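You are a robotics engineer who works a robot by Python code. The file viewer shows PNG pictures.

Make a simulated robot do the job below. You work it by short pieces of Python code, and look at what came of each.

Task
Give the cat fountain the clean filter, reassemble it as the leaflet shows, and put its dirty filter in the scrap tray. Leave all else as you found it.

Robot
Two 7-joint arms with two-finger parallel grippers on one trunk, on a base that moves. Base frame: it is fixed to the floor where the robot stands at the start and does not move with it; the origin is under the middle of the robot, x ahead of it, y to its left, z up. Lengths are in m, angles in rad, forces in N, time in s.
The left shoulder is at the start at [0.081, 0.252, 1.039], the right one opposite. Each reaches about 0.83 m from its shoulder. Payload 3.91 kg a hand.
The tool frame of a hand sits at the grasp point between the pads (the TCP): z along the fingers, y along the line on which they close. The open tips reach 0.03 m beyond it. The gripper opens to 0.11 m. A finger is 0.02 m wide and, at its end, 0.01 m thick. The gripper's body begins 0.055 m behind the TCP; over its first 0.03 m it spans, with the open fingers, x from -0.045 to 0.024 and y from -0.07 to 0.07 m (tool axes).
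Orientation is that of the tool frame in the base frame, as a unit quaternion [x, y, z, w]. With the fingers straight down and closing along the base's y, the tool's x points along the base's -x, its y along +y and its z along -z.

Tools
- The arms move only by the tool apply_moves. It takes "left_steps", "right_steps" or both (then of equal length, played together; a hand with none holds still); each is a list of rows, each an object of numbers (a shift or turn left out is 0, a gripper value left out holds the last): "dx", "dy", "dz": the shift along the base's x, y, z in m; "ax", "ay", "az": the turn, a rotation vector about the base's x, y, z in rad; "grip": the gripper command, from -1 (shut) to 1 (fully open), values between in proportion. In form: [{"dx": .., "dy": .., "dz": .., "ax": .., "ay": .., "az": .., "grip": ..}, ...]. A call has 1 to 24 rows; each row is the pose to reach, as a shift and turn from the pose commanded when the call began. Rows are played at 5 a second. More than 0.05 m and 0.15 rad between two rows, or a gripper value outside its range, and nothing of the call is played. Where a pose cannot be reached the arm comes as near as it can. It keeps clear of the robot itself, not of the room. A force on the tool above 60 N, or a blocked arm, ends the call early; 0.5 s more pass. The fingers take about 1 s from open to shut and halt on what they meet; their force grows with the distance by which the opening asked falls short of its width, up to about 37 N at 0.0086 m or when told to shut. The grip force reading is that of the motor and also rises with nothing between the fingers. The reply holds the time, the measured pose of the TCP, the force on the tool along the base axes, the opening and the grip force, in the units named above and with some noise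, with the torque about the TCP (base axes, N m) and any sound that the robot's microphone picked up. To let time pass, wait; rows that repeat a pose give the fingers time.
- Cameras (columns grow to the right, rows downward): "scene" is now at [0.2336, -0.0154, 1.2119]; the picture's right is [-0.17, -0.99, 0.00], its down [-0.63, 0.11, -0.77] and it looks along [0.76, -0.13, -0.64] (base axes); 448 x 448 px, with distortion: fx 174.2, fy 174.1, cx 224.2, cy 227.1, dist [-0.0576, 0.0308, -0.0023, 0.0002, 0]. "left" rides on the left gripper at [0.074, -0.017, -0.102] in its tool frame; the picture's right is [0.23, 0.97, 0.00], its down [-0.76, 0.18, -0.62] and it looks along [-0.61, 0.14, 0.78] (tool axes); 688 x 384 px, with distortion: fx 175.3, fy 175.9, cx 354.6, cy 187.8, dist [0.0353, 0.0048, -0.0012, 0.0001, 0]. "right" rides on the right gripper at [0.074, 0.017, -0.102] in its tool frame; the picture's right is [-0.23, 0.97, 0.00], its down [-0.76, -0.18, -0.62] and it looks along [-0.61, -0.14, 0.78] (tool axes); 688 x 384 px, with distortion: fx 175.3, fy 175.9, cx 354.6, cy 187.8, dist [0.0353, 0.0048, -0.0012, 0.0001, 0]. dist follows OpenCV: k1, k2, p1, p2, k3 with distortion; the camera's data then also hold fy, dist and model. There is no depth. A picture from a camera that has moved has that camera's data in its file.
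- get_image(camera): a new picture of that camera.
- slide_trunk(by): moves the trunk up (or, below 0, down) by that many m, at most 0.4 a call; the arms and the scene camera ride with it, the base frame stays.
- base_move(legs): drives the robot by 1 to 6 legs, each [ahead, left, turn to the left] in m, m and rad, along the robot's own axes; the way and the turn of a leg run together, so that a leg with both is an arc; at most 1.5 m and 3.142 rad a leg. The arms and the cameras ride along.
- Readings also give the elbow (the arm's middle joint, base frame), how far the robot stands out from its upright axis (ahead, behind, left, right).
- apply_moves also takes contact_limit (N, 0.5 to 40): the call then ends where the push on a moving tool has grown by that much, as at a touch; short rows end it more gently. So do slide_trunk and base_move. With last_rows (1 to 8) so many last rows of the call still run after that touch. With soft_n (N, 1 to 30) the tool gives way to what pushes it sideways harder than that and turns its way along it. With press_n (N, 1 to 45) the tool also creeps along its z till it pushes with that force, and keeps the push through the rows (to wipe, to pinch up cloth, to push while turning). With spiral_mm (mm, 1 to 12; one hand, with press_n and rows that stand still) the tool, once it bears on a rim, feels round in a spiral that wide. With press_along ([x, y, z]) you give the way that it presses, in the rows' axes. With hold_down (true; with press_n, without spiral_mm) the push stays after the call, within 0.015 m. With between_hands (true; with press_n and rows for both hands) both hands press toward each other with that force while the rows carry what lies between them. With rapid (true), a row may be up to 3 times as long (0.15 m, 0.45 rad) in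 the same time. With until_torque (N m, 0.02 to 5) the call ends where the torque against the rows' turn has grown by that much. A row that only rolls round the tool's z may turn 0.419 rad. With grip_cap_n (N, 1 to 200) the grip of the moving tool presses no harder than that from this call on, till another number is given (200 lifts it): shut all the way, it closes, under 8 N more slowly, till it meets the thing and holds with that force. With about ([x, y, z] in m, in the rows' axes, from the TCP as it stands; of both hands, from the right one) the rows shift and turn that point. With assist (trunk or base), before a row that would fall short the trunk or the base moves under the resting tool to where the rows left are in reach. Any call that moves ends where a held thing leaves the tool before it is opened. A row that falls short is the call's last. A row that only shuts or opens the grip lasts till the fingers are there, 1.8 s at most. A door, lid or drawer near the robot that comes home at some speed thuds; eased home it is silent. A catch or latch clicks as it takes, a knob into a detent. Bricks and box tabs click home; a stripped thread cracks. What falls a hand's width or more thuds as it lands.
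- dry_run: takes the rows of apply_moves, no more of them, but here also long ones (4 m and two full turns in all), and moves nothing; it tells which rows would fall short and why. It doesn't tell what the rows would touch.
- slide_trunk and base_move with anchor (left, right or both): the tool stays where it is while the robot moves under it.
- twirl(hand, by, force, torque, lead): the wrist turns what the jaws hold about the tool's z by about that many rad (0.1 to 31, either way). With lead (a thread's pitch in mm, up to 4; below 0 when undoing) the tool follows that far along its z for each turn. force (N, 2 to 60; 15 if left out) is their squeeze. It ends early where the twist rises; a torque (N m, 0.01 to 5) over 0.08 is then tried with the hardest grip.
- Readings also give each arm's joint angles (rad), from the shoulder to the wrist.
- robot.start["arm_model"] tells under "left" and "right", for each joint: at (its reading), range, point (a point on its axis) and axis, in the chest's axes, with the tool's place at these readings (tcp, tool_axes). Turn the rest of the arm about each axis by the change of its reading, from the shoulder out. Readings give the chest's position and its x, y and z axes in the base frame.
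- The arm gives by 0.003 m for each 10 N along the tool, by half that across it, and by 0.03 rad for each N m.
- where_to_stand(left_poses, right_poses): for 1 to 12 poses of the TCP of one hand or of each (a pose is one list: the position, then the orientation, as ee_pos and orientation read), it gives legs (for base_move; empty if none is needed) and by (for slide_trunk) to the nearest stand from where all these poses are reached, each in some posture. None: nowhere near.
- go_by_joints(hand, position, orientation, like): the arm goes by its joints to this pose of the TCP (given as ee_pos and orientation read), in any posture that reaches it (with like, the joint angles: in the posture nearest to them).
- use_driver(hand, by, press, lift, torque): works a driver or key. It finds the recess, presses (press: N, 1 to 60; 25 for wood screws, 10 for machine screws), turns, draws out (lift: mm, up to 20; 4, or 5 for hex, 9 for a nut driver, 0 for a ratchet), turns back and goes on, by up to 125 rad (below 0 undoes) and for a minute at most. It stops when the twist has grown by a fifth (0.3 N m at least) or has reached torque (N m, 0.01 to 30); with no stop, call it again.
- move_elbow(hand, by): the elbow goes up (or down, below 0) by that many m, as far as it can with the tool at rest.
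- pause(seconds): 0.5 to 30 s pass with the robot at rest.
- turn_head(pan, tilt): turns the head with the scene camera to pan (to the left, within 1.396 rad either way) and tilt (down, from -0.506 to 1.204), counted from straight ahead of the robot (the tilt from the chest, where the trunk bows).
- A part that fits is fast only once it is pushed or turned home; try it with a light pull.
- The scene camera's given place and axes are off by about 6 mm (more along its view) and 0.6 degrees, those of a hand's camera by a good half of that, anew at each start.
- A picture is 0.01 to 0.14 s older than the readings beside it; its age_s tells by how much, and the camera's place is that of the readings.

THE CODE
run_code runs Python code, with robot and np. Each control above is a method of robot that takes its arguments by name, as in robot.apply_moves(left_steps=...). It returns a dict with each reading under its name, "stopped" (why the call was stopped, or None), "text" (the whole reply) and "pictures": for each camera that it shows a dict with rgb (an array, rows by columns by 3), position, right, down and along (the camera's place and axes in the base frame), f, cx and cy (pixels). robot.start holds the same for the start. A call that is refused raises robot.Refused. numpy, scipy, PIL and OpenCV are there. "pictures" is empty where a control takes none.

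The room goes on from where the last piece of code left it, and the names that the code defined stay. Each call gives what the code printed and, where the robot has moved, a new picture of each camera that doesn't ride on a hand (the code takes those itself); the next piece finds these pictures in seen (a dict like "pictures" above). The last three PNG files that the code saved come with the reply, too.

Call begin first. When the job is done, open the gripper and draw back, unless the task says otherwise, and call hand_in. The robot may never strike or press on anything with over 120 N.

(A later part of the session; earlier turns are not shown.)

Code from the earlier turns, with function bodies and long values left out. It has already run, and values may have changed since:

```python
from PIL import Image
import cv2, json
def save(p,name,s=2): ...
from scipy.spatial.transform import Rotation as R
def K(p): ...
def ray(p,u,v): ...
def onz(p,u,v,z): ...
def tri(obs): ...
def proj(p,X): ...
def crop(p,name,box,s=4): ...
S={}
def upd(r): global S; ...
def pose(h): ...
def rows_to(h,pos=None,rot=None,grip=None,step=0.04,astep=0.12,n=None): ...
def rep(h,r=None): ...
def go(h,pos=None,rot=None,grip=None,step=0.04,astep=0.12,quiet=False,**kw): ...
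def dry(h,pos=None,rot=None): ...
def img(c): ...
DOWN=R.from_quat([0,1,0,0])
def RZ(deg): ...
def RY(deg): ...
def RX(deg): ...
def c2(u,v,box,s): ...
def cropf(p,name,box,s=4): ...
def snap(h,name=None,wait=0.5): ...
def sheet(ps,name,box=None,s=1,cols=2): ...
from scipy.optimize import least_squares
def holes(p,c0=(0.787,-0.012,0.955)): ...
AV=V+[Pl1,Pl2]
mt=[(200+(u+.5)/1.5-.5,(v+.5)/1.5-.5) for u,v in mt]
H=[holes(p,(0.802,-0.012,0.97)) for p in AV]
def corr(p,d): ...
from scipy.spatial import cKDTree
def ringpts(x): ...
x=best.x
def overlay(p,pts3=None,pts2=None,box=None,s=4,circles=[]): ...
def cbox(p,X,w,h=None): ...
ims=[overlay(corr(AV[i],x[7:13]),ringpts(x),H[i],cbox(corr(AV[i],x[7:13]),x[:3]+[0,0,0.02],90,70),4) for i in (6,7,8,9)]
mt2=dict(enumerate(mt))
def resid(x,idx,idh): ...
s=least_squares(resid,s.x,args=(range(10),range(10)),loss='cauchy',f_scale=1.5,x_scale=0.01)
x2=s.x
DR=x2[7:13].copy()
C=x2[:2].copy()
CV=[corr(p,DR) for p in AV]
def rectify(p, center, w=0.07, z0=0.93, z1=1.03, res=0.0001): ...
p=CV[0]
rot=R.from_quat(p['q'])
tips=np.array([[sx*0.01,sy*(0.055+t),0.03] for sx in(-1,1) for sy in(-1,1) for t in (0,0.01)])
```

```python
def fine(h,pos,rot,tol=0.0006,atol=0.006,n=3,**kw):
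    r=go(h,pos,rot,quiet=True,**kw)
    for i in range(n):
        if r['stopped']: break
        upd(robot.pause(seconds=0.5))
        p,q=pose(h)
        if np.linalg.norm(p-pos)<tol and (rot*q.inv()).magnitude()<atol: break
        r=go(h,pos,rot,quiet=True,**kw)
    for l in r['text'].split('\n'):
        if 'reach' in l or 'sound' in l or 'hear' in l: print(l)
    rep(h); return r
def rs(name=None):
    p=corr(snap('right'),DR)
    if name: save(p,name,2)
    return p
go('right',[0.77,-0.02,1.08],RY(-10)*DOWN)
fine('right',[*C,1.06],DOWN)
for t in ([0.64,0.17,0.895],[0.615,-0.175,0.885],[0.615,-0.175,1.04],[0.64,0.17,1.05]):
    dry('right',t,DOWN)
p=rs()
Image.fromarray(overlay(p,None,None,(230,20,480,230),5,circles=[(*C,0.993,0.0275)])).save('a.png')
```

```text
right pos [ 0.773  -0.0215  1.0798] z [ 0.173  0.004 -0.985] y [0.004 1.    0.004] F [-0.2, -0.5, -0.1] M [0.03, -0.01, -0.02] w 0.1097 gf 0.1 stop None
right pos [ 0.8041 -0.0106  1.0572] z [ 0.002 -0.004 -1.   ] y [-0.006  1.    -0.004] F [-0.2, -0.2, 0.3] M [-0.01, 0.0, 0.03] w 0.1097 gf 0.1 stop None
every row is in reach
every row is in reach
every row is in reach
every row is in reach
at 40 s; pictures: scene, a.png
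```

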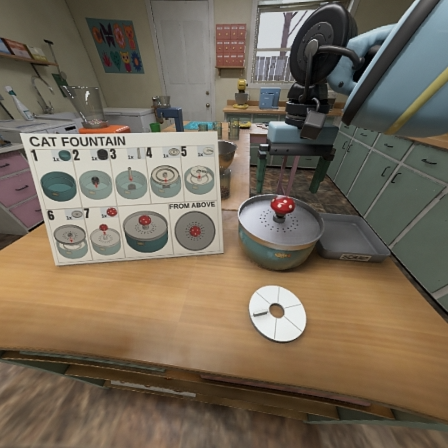

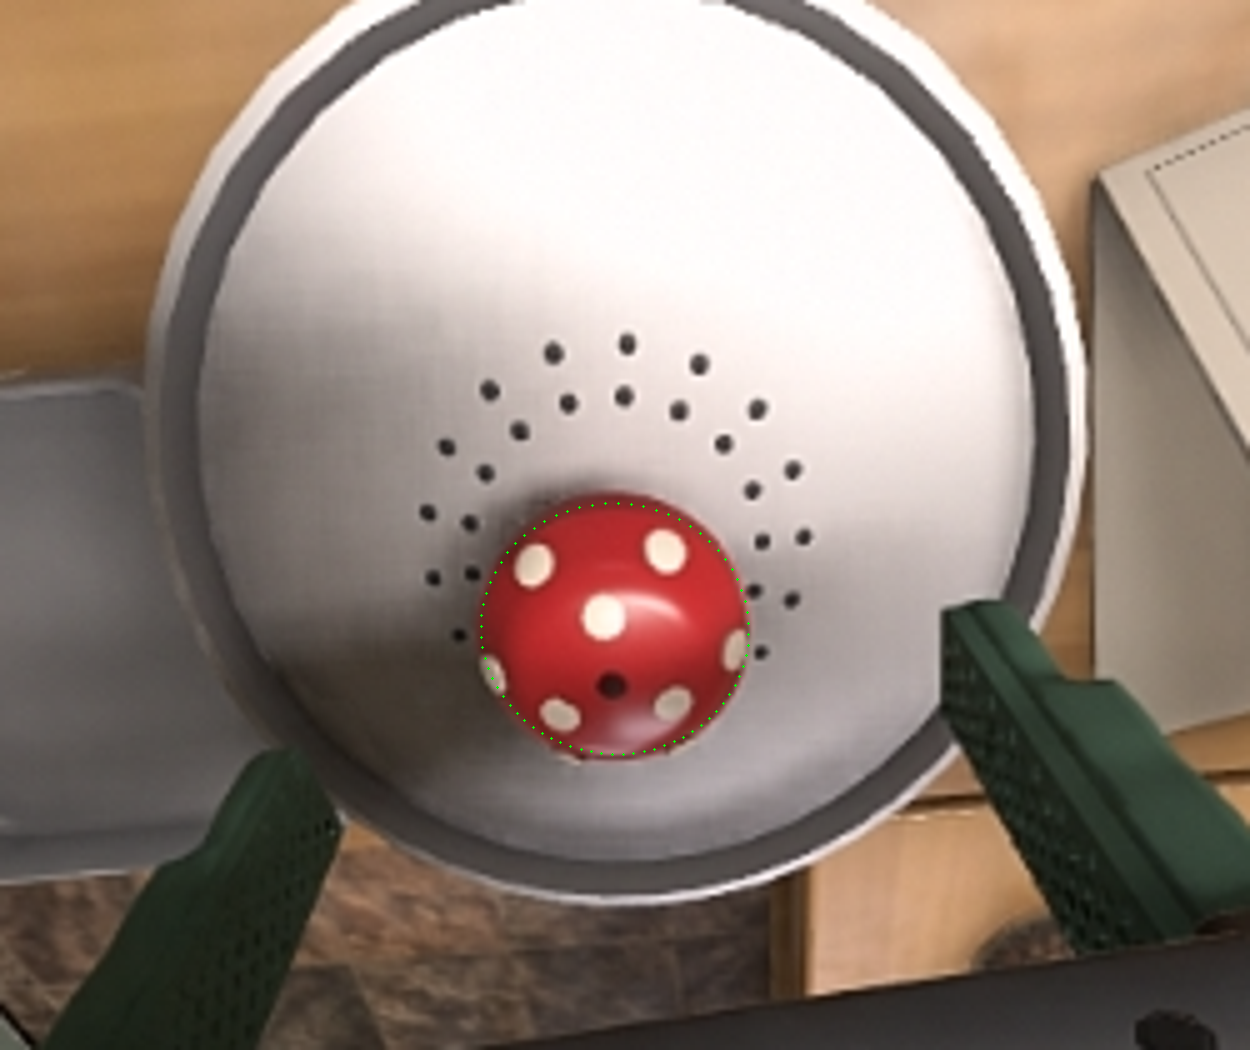

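```python
for d in [(0,0,0),(0,0,0.002),(0,0,0.002),(0,0,-0.002),(0,0,-0.002),(0,-0.001,0),(0,-0.001,0),(0.001,0,0),(0.001,0,0)]:
    r=upd(robot.apply_moves(right_steps=[dict(dx=d[0],dy=d[1],dz=d[2])]))
    a=np.array(r['right_ee_pos']); r=upd(robot.pause(seconds=0.5)); b=np.array(r['right_ee_pos']);r=upd(robot.pause(seconds=0.5))
    print(d,a,b,r['right_ee_pos'],r['right_orientation'],r['chest position'],r['robot x, y, heading'])
```

```text
(0, 0, 0) [ 0.8042 -0.0106  1.0574] [ 0.8042 -0.0106  1.0574] [0.8042, -0.0106, 1.0574] [-0.003, 1.0, -0.002, 0.001] [0.2817, 0.1202, 1.0496] [0.2171, 0.1197, 0.002]
(0, 0, 0.002) [ 0.8033 -0.0123  1.0596] [ 0.8033 -0.0124  1.0596] [0.8033, -0.0124, 1.0596] [-0.003, 1.0, -0.002, 0.001] [0.2817, 0.1202, 1.0496] [0.2171, 0.1197, 0.002]
(0, 0, 0.002) [ 0.8032 -0.0112  1.0626] [ 0.8032 -0.0112  1.0626] [0.8032, -0.0112, 1.0626] [-0.003, 1.0, -0.002, 0.001] [0.2817, 0.1202, 1.0496] [0.2171, 0.1197, 0.002]
(0, 0, -0.002) [ 0.8024 -0.0123  1.061 ] [ 0.8023 -0.0123  1.061 ] [0.8023, -0.0123, 1.0611] [-0.003, 1.0, -0.002, 0.001] [0.2817, 0.1202, 1.0496] [0.2171, 0.1197, 0.002]
(0, 0, -0.002) [ 0.8049 -0.0116  1.0578] [ 0.8049 -0.0115  1.0578] [0.8048, -0.0114, 1.0579] [-0.003, 1.0, -0.002, 0.001] [0.2817, 0.1202, 1.0496] [0.2171, 0.1197, 0.002]
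(0, -0.001, 0) [ 0.8029 -0.0111  1.058 ] [ 0.8028 -0.0109  1.0581] [0.8028, -0.0108, 1.0581] [-0.003, 1.0, -0.002, 0.001] [0.2817, 0.1202, 1.0496] [0.2171, 0.1197, 0.002]
(0, -0.001, 0) [ 0.8028 -0.0108  1.0581] [ 0.8028 -0.0108  1.0581] [0.8028, -0.0108, 1.0581] [-0.003, 1.0, -0.002, 0.001] [0.2817, 0.1202, 1.0496] [0.2171, 0.1197, 0.002]
(0.001, 0, 0) [ 0.8038 -0.0121  1.0591] [ 0.8038 -0.0121  1.0589] [0.8038, -0.0121, 1.0589] [-0.003, 1.0, -0.002, 0.001] [0.2817, 0.1202, 1.0496] [0.2171, 0.1197, 0.002]
(0.001, 0, 0) [ 0.8057 -0.0126  1.0585] [ 0.8057 -0.0127  1.0583] [0.8057, -0.0127, 1.0583] [-0.003, 1.0, -0.002, 0.001] [0.2817, 0.1202, 1.0496] [0.2171, 0.1197, 0.002]
at 53 s; pictures: scene
```

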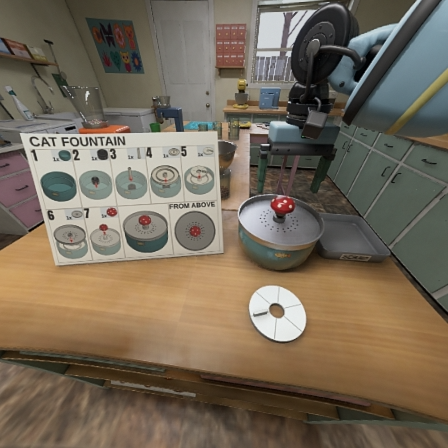

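```python
def G(w): return float(np.clip(w/0.055-1,-1,1))
def step(h,d=(0,0,0),a=(0,0,0),n=1,grip=None,hold=0,**kw):
    rows=[]
    for i in list(range(1,n+1))+[n]*hold:
        f=i/n; row=dict(dx=d[0]*f,dy=d[1]*f,dz=d[2]*f,ax=a[0]*f,ay=a[1]*f,az=a[2]*f)
        if grip is not None: row['grip']=grip
        rows.append({k:float(v) for k,v in row.items()})
    r=upd(robot.apply_moves(**{h+'_steps':rows},**kw)); extra(r); return r
KNOWN=('time_s','left_','right_','left joints','right joints','trunk travel','robot x','stands out','chest','head pan')
def extra(r):
    for l in r['text'].split('\n'):
        if l and not l.startswith(KNOWN): print('   >>',l)
def fine(h,pos,rot,tol=0.001,atol=0.008,n=4,axes=(1,1,1),**kw):
    r=go(h,pos,rot,quiet=True,**kw); extra(r)
    for i in range(n):
        if r['stopped']: break
        p,q=pose(h); e=(np.array(pos)-p)*axes; a=(rot*q.inv()).as_rotvec()
        if np.linalg.norm(e)<tol and np.linalg.norm(a)<atol: break
        r=step(h,e*0.7,a*0.6,hold=1)
    rep(h); return r
fine('right',[*C,1.003],DOWN,grip=G(0.075),step=0.015)
pa=rs()
r=step('right',grip=-1,hold=2,grip_cap_n=25); rep('right')
pb=rs()
sheet([pa,pb],'a.png',(200,20,520,260),2.4,2)
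```

```text
right pos [ 0.8047 -0.0122  1.0036] z [ 0.     0.004 -1.   ] y [0.002 1.    0.004] F [-0.1, 0.1, 0.0] M [0.0, 0.02, 0.02] w 0.0751 gf 0.2 stop None
right pos [ 0.8046 -0.0124  1.0037] z [ 0.006 -0.    -1.   ] y [0.002 1.    0.   ] F [0.5, 0.4, 0.2] M [-0.02, -0.03, -0.01] w 0.0543 gf 22.1 stop None
at 58 s; pictures: scene, a.png
```

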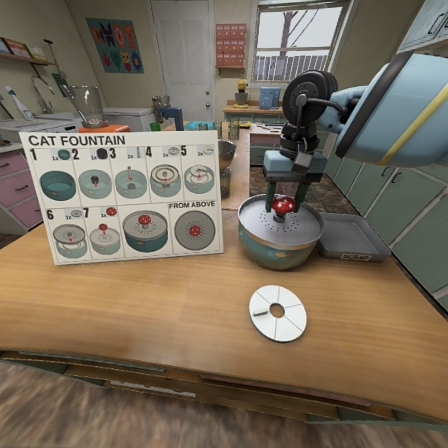

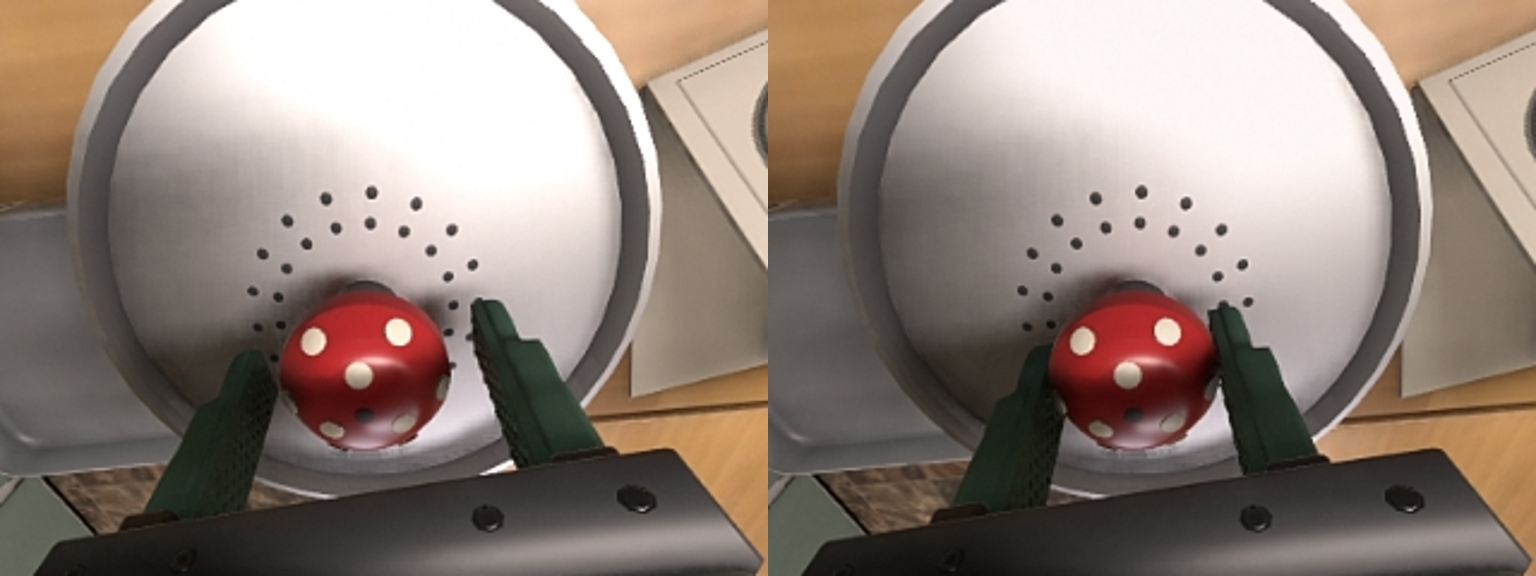

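```python
Pm0=pb; Ps_m0=snap('scene',wait=0)
for i in range(6):
    r=step('right',(0,0,0.002),hold=2); print(S['right_ee_pos'],S['right_force'],S['right_moment'],S['right_grip_width'])
    if abs(S['right_force'][2])>12: break
pc=rs(); ps=snap('scene',wait=0)
sheet([pb,pc],'a.png',(200,20,520,260),2.4,2)
sheet([Ps_m0,ps],'b.png',(230,170,340,280),7,2)
```

```text
[0.8048, -0.0124, 1.0037] [-1.5, -0.1, -5.0] [0.01, 0.05, -0.02] 0.0543
   >> heard: pop
[0.8061, -0.0118, 1.0081] [-0.4, 0.2, 0.2] [-0.03, -0.02, -0.01] 0.0543
[0.8055, -0.0121, 1.0099] [0.7, -0.1, -1.7] [0.01, 0.02, 0.01] 0.0543
[0.8056, -0.0126, 1.011] [0.8, -0.9, -0.6] [0.04, 0.02, -0.01] 0.0543
[0.8051, -0.0122, 1.0136] [0.6, 0.3, -0.4] [-0.04, 0.0, -0.02] 0.0543
[0.806, -0.0115, 1.015] [-0.3, 0.3, 0.0] [0.0, 0.01, 0.03] 0.0543
at 62 s; pictures: scene, a.png, b.png
```

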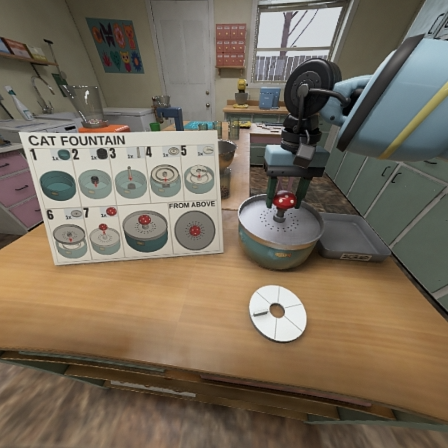

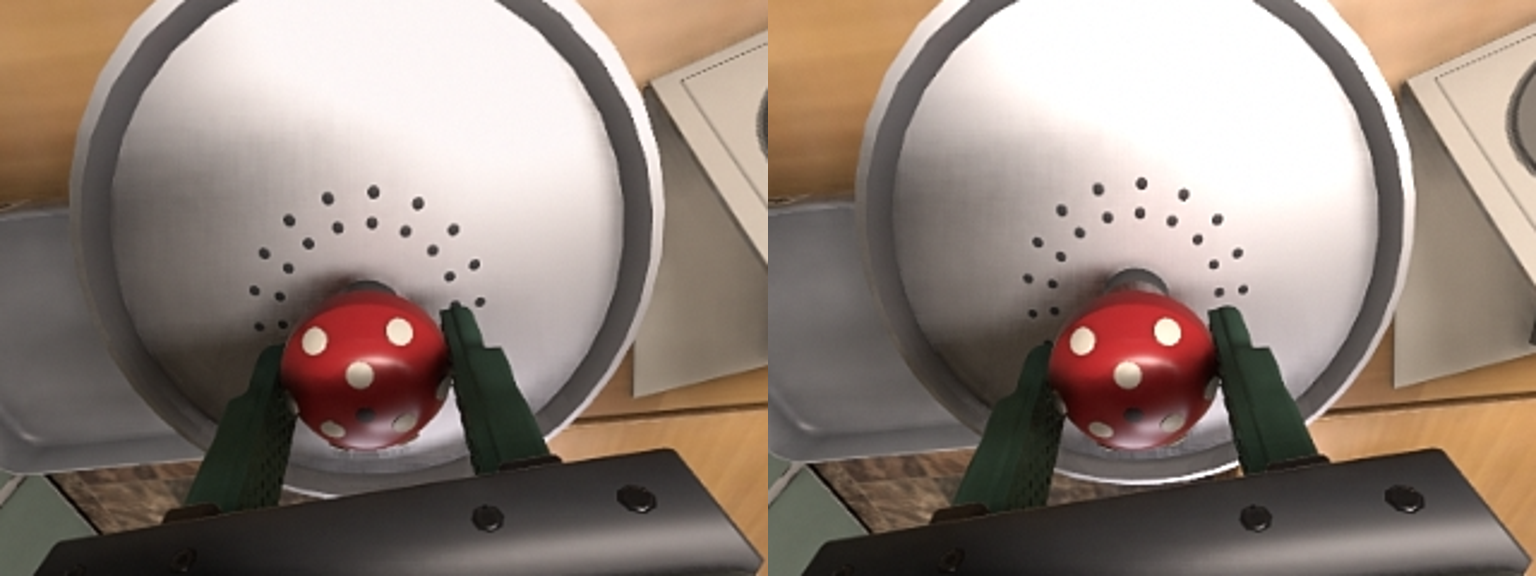

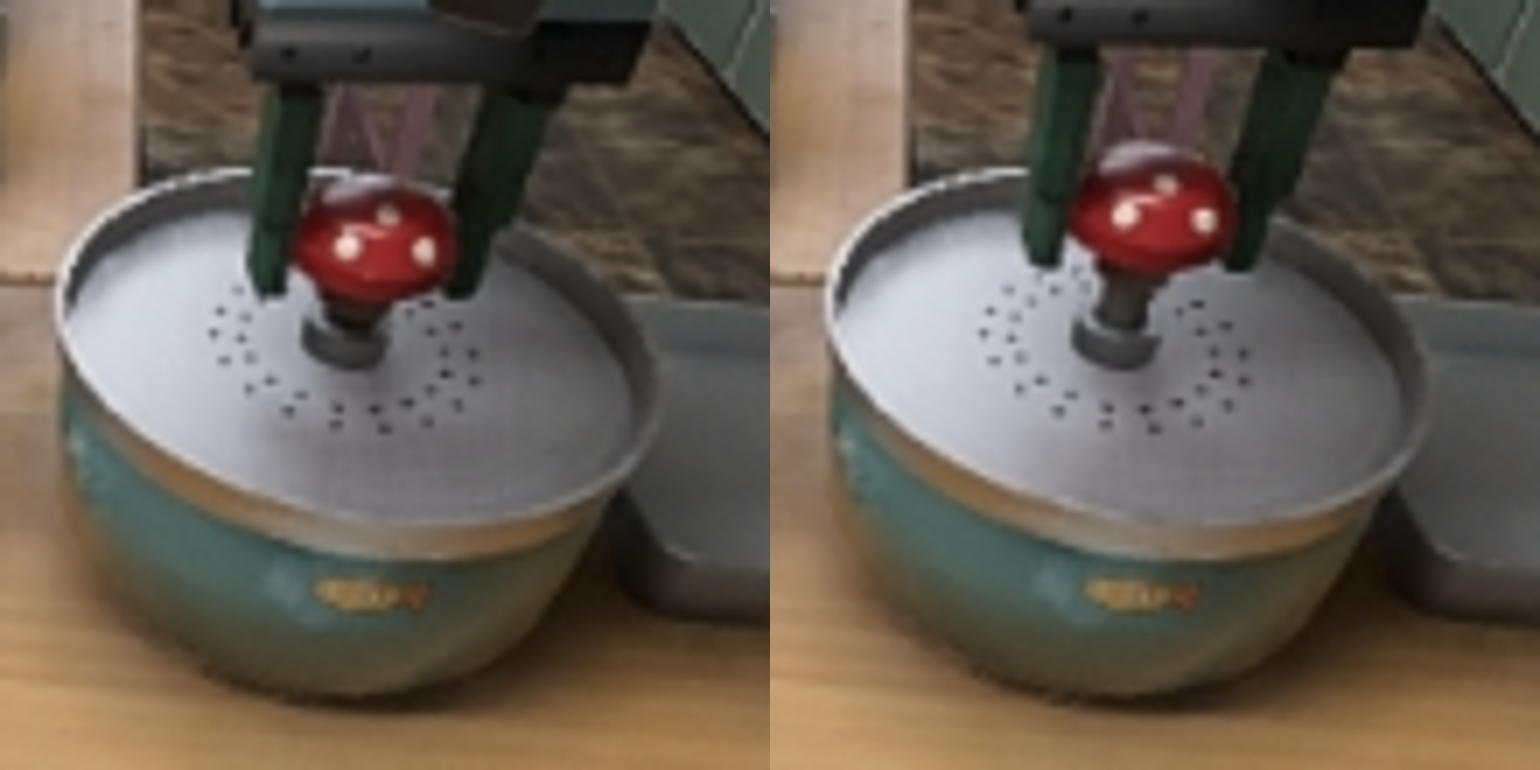

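```python
for i in range(3):
    r=step('right',(0,0,0.01),n=3,hold=1); print(S['right_ee_pos'],S['right_force'],S['right_moment'],S['right_grip_width'])
pc=rs(); ps=snap('scene',wait=0)
crop(pc,'a.png',(200,20,520,260),4)
crop(ps,'b.png',(230,160,340,280),8)
```

```text
[0.8045, -0.0118, 1.025] [-0.3, 0.3, -0.1] [-0.02, 0.01, 0.01] 0.0543
[0.8053, -0.0128, 1.035] [-0.5, -0.7, 0.2] [0.0, -0.04, 0.0] 0.0543
[0.806, -0.0127, 1.0453] [0.4, 0.3, -0.5] [-0.04, 0.02, 0.01] 0.0543
at 66 s; pictures: scene, a.png, b.png
```

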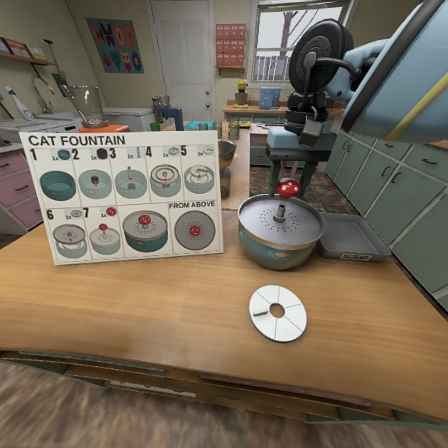

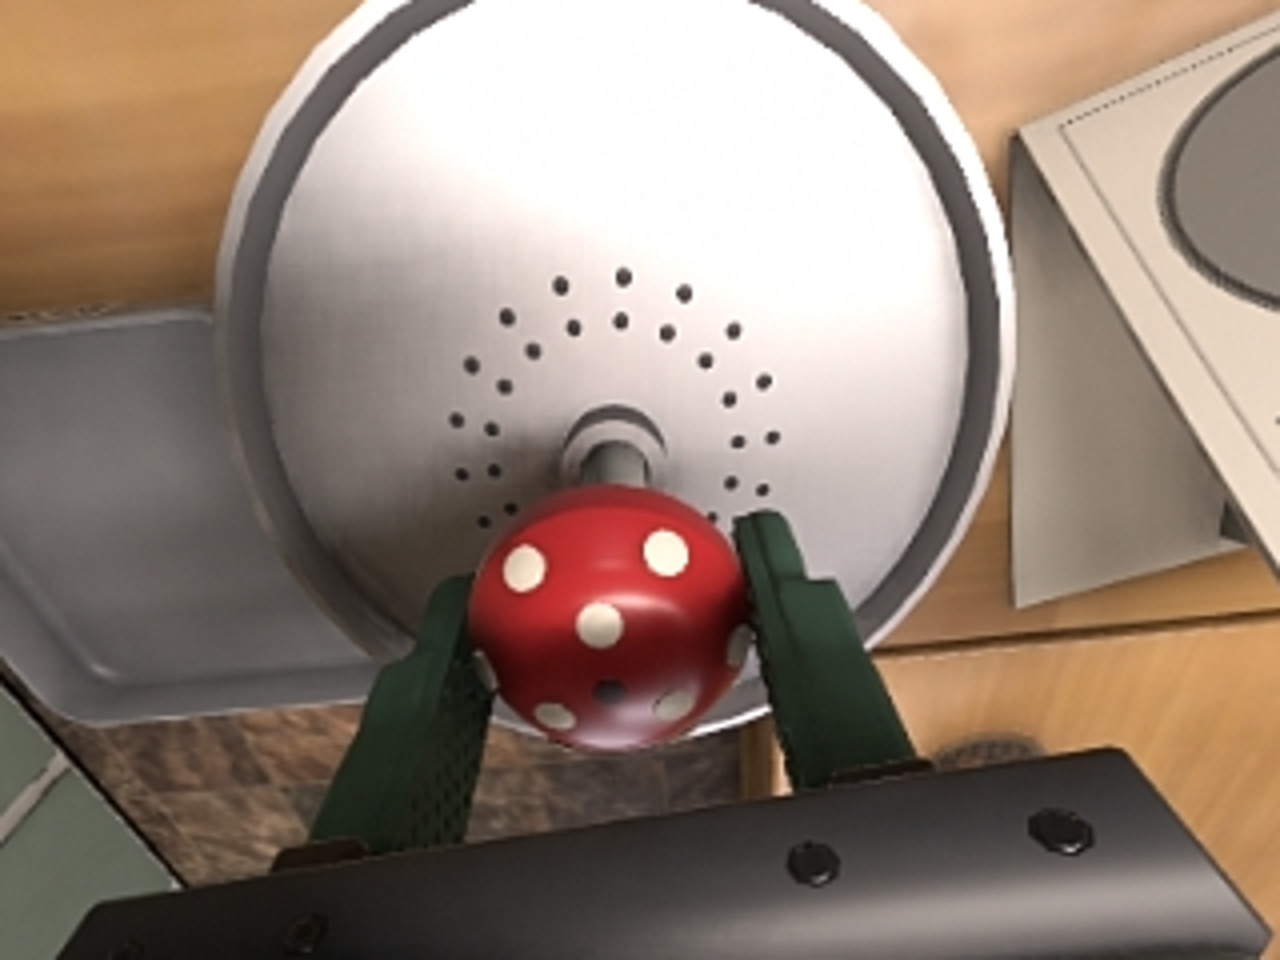

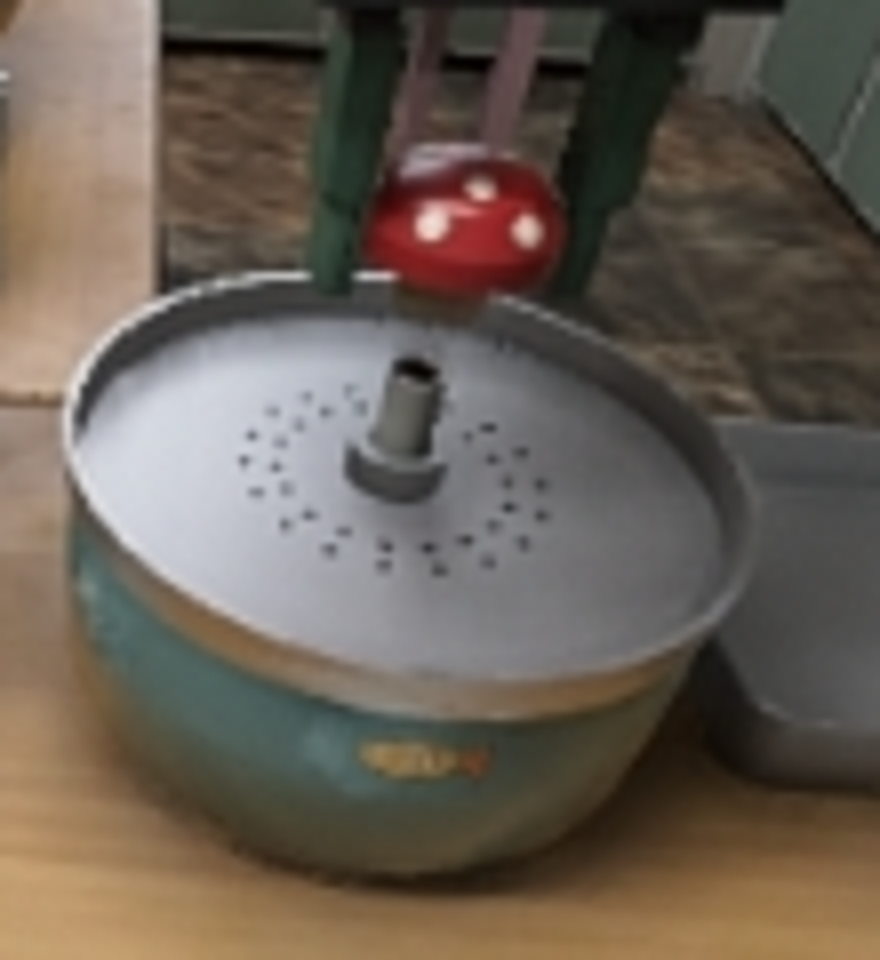

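```python
go('right',[0.70,0.02,1.05],DOWN)
F1=rs()
go('right',[0.645,0.10,1.0],DOWN)
F2=rs()
MP=np.array([0.645,0.17])
fine('right',[*MP,0.925],DOWN)
F3=rs()
sheet([F1,F2,F3],'a.png',None,1.1,2)
r=step('right',(0,0,-0.045),n=22,contact_limit=2.5); rep('right')
```

```text
right pos [0.702  0.0197 1.0476] z [-0.006 -0.004 -1.   ] y [ 0.004  1.    -0.004] F [0.0, 0.3, -0.8] M [0.0, 0.02, 0.0] w 0.0543 gf 21.9 stop None
right pos [0.6425 0.1015 1.0018] z [-0.     0.002 -1.   ] y [-0.002  1.     0.002] F [-0.4, 0.2, -0.9] M [0.0, -0.01, -0.03] w 0.0543 gf 21.7 stop None
right pos [0.6457 0.1701 0.9247] z [-0.     0.002 -1.   ] y [-0.002  1.     0.002] F [-0.1, 0.5, -0.2] M [0.02, 0.0, 0.02] w 0.0543 gf 22.2 stop None
   >> stopped in row 17 (right hand): the force on the tool changed by as much as was asked; the commanded pose now lies on the row's line, as far along as the tool got
right pos [0.6477 0.1692 0.895 ] z [-0.     0.002 -1.   ] y [-0.002  1.     0.002] F [-1.0, 0.0, 0.2] M [-0.02, -0.01, -0.02] w 0.0543 gf 22.0 stop stopped in row 17 (right hand): the force on the tool changed by as much as was asked; the commanded pose now lies on the row's line, as far along as the tool got
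at 75 s; pictures: scene, a.png
```

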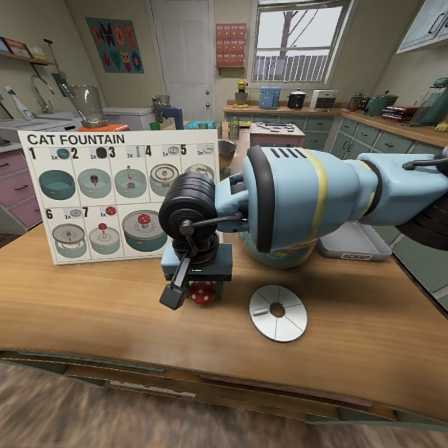

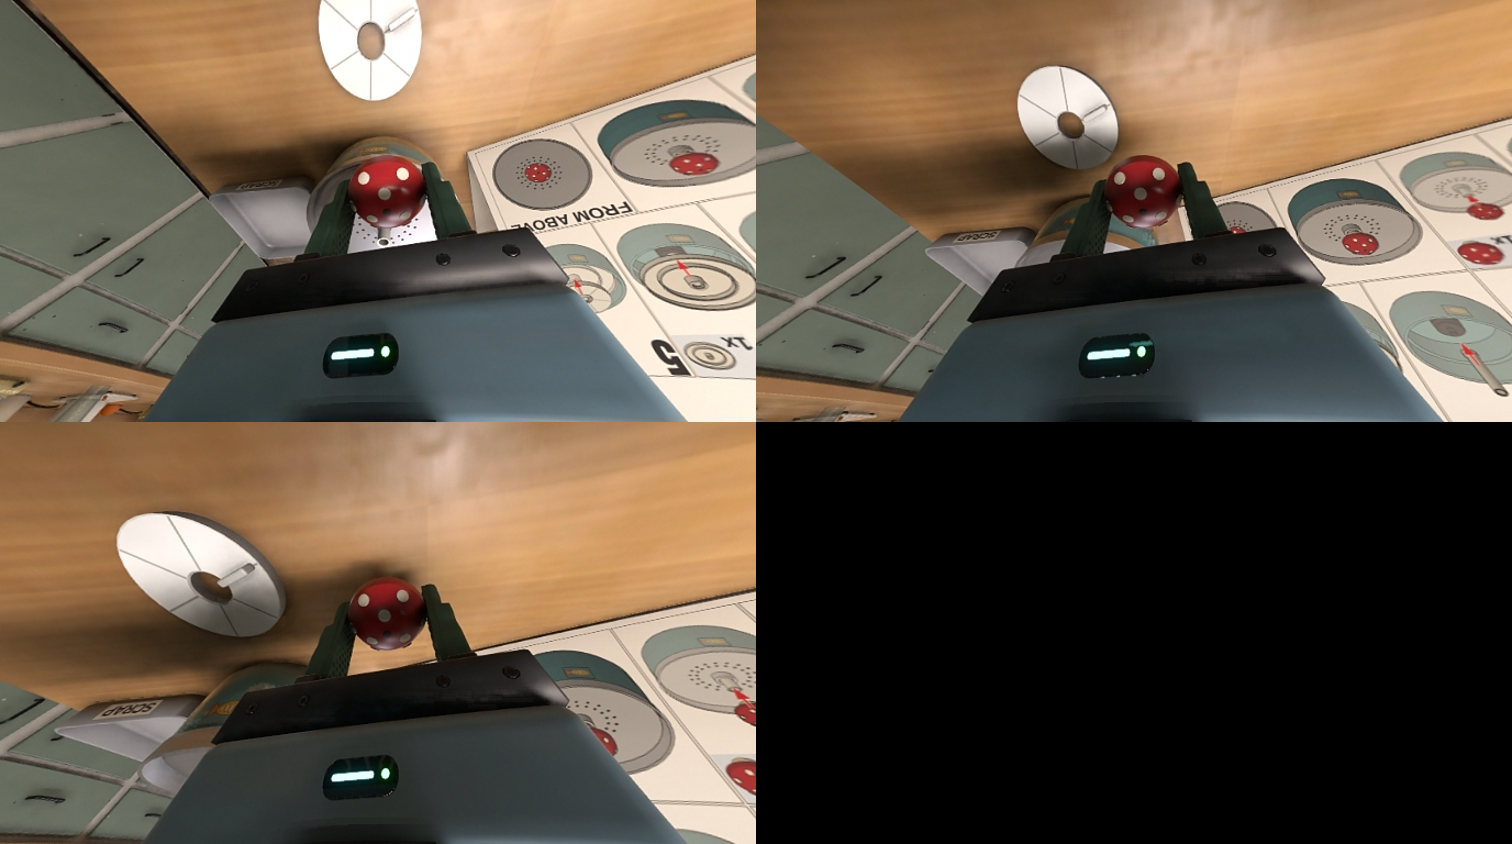

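```python
for i in range(3):
    r=step('right',(0,0,-0.0007),hold=3); print(S['right_ee_pos'],S['right_force'],S['right_moment'])
    if S['right_force'][2]>1.2: break
pc=rs()
sheet([Pm0,pc],'a.png',(200,20,520,260),2.4,2)
```

```text
[0.6458, 0.1686, 0.895] [0.8, 0.0, 2.2] [-0.04, -0.04, 0.0]
at 76 s; pictures: scene, a.png
```

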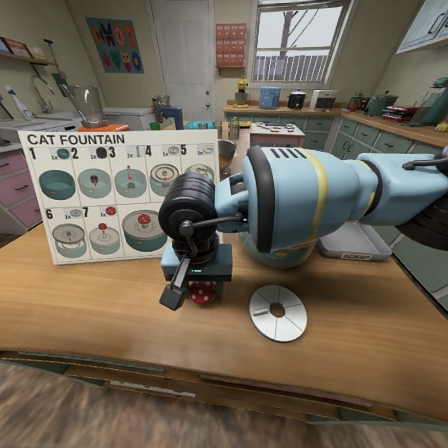

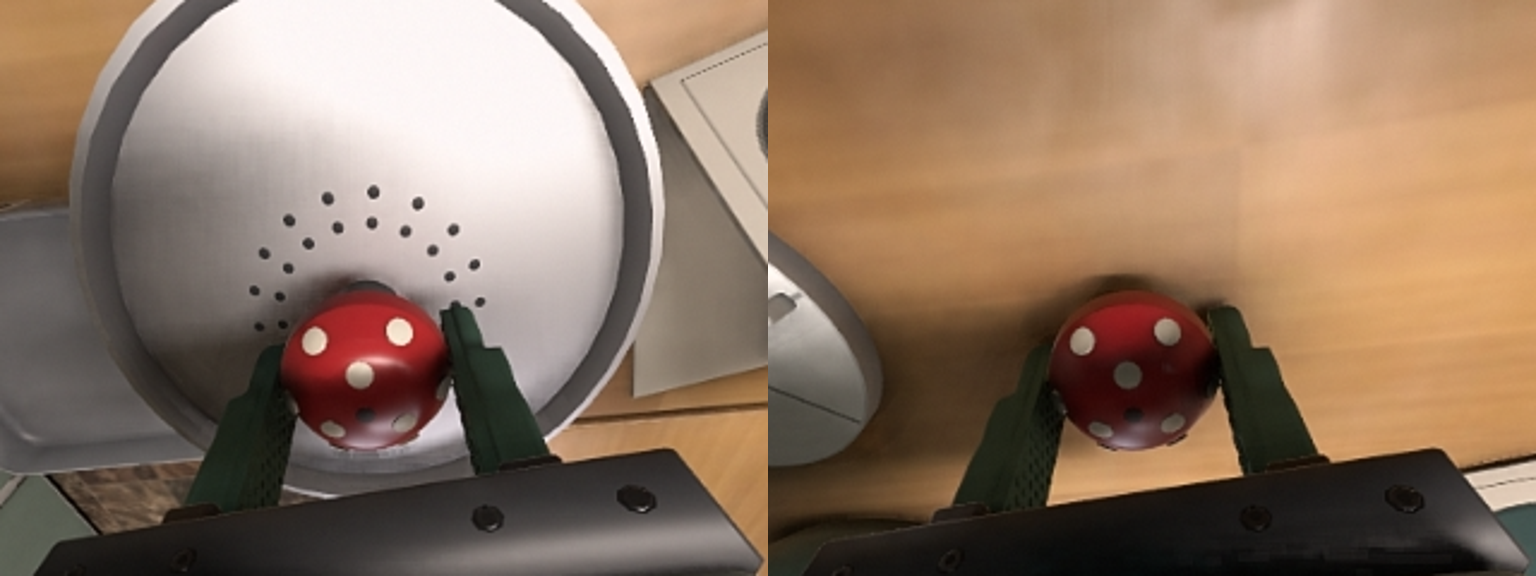

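```python
MPARK=pose('right')
rows=[dict(grip=G(w)) for w in (0.058,0.062,0.07,0.08,0.08)]
r=upd(robot.apply_moves(right_steps=rows)); extra(r); rep('right')
pd=rs()
step('right',(0,0,0.08),n=5)
pe=rs()
go('right',[0.64,0.05,0.96],DOWN); F4=rs()
go('right',[0.645,0.02,0.95],RZ(-60)*DOWN); F5=rs()
sheet([pd,pe,F4,F5],'a.png',(180,0,540,240),2,2)
```

```text
right pos [0.6454 0.1699 0.8929] z [ 0.     0.002 -1.   ] y [0.    1.    0.002] F [0.1, 0.2, -1.1] M [0.01, 0.02, 0.0] w 0.0803 gf 0.0 stop None
right pos [0.6399 0.0521 0.962 ] z [ 0.     0.004 -1.   ] y [0.    1.    0.004] F [-1.0, 0.8, 0.6] M [-0.01, 0.01, -0.01] w 0.0803 gf 0.0 stop None
right pos [0.6451 0.0182 0.9483] z [-0.003 -0.001 -1.   ] y [ 0.868  0.496 -0.003] F [-0.8, 0.3, 1.0] M [0.01, -0.01, -0.03] w 0.0803 gf 0.0 stop None
at 84 s; pictures: scene, a.png
```

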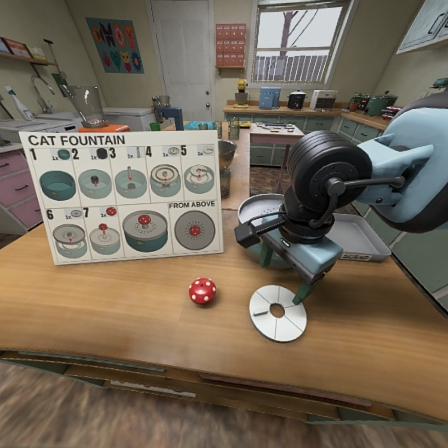

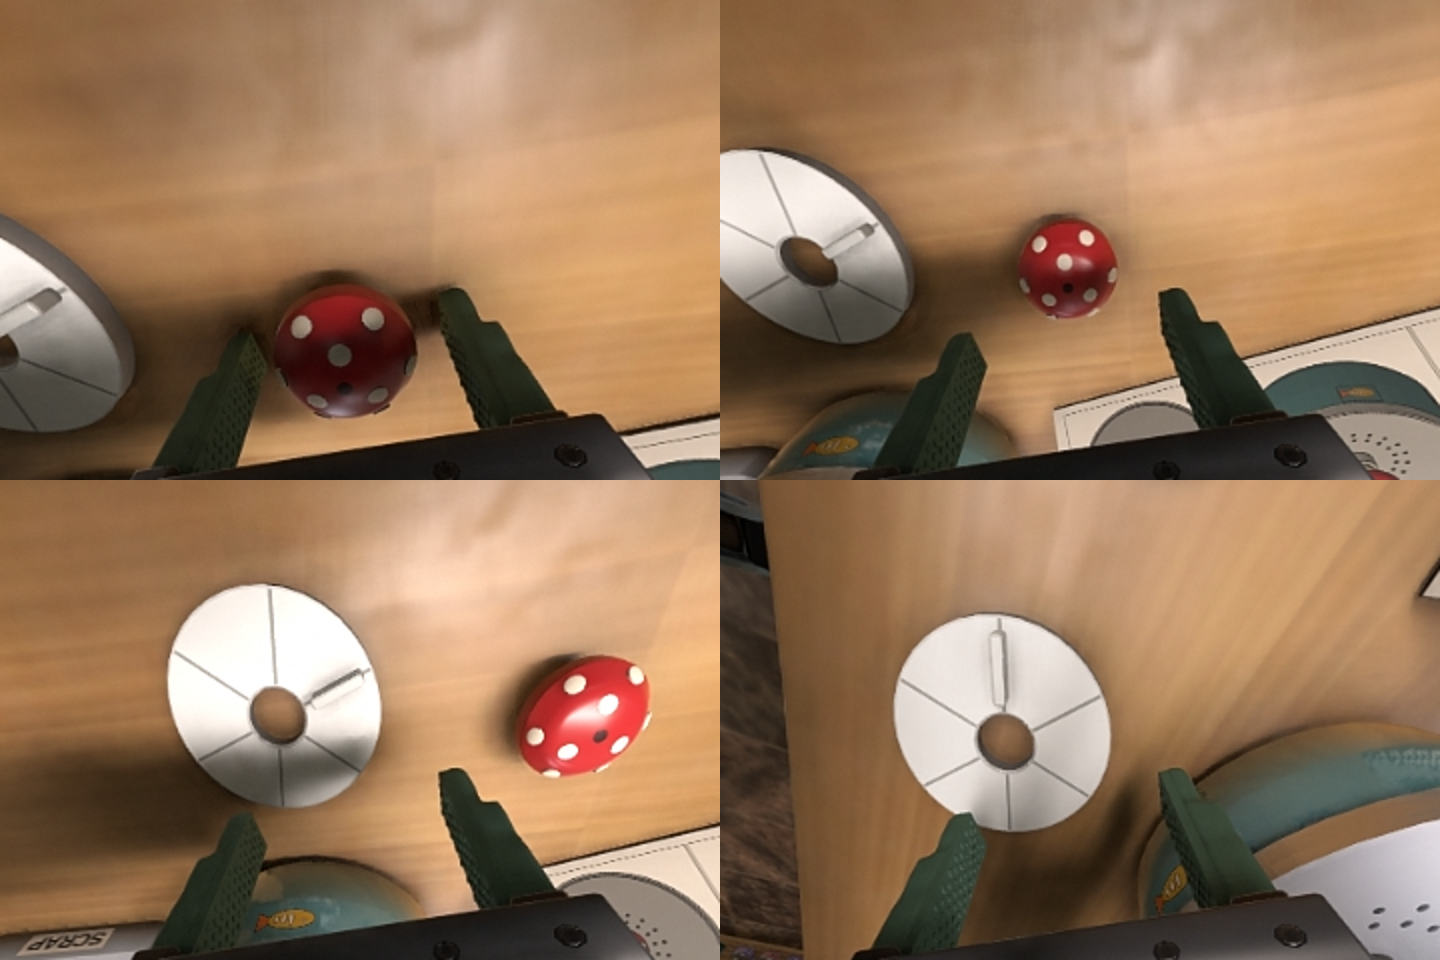

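```python
step('right',(-0.005,0,0.11),n=5)
def topview(p,c,z,w=0.075,res=0.0002,grid=True):
    ss=np.arange(-w,w,res)
    Yg,Xg=np.meshgrid(c[1]-ss,c[0]-ss)
    uv=proj(p,np.c_[Xg.ravel(),Yg.ravel(),np.full(Xg.size,z)]).reshape(*Xg.shape,2).astype(np.float32)
    im=cv2.remap(p['rgb'],uv[...,0],uv[...,1],cv2.INTER_CUBIC)
    if grid:
        k=int(w*100)
        for a in range(-k,k+1):
            for b in range(-k,k+1): cv2.circle(im,(int(round((w+a*0.01)/res)),int(round((w+b*0.01)/res))),2 if a==0 and b==0 else 1,(0,200,0),-1)
    return im
B2=(180,0)
X,e=tri([(F4,*c2(278,715-480,B2,2)),(F5,*c2(1006-720,740-480,B2,2)),(pe,*c2(808-720,262,B2,2))]); print(X,e)
ims=[topview(p,X[:2],X[2],0.07,0.00025) for p in (F1,F3,F4,F5,pe,F2)]
Image.fromarray(np.vstack([np.hstack(ims[:3]),np.hstack(ims[3:])])).save('a.png')
FC=X
```

```text
[0.6095 0.0233 0.8711] [0.0002, 0.0012, 0.001]
at 86 s; pictures: scene, a.png
```

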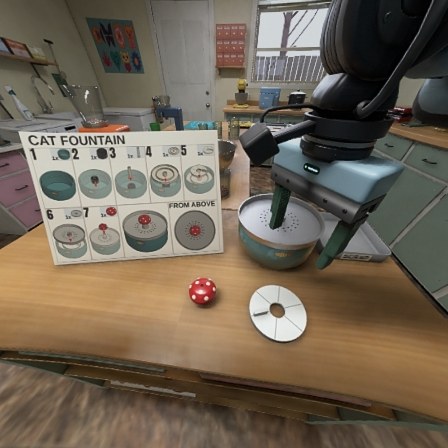

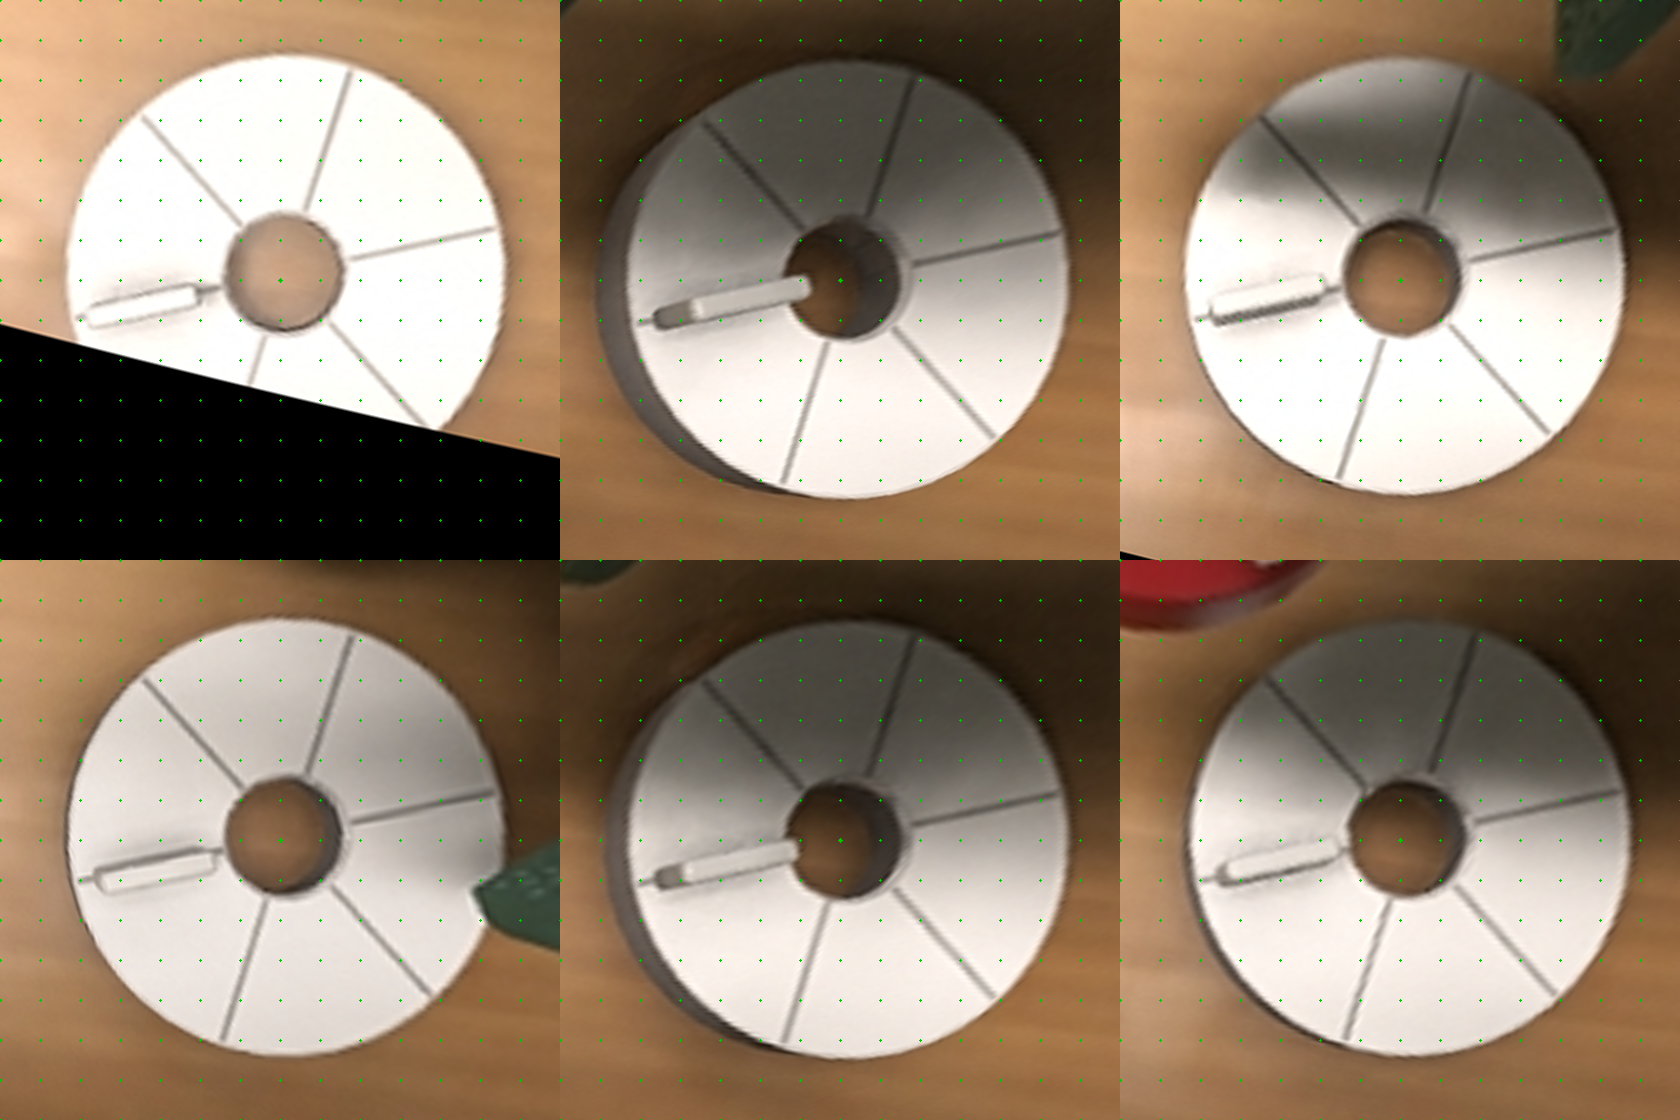

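```python
go('right',[0.74,-0.012,1.06],RY(-15)*DOWN); T1=rs()
fine('right',[*C,1.035],DOWN,grip=G(0.05)); T2=rs()
fine('right',[*C,0.990],DOWN,step=0.015); T3=rs()
Image.fromarray(np.hstack([rectify(T1,C,0.035,0.93,1.01),rectify(T2,C,0.035,0.93,1.01)])).save('a.png')
r=step('right',(0,0,-0.02),n=14,contact_limit=2.0); rep('right')
T4=rs(); crop(T4,'b.png',(250,80,470,240),5)
```

```text
right pos [ 0.7414 -0.0124  1.0593] z [ 0.262 -0.005 -0.965] y [-0.003  1.    -0.006] F [-0.2, 0.1, -0.7] M [-0.01, 0.0, 0.01] w 0.0803 gf 0.1 stop None
right pos [ 0.8052 -0.0126  1.0355] z [-0.     0.006 -1.   ] y [-0.004  1.     0.006] F [0.2, 0.5, -0.9] M [-0.02, 0.02, 0.02] w 0.0503 gf 0.1 stop None
right pos [ 0.8053 -0.0119  0.9893] z [ 0.002 -0.004 -1.   ] y [-0.002  1.    -0.004] F [-0.1, -0.5, 1.0] M [0.01, -0.02, 0.0] w 0.0503 gf 0.1 stop None
   >> stopped in row 11 (right hand): the force on the tool changed by as much as was asked; the commanded pose now lies on the row's line, as far along as the tool got
right pos [ 0.8037 -0.0112  0.9781] z [ 0.002 -0.002 -1.   ] y [ 0.     1.    -0.002] F [0.4, 0.0, 0.2] M [-0.04, -0.05, -0.02] w 0.0503 gf 0.2 stop stopped in row 11 (right hand): the force on the tool changed by as much as was asked; the commanded pose now lies on the row's line, as far along as the tool got
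at 97 s; pictures: scene, a.png, b.png
```

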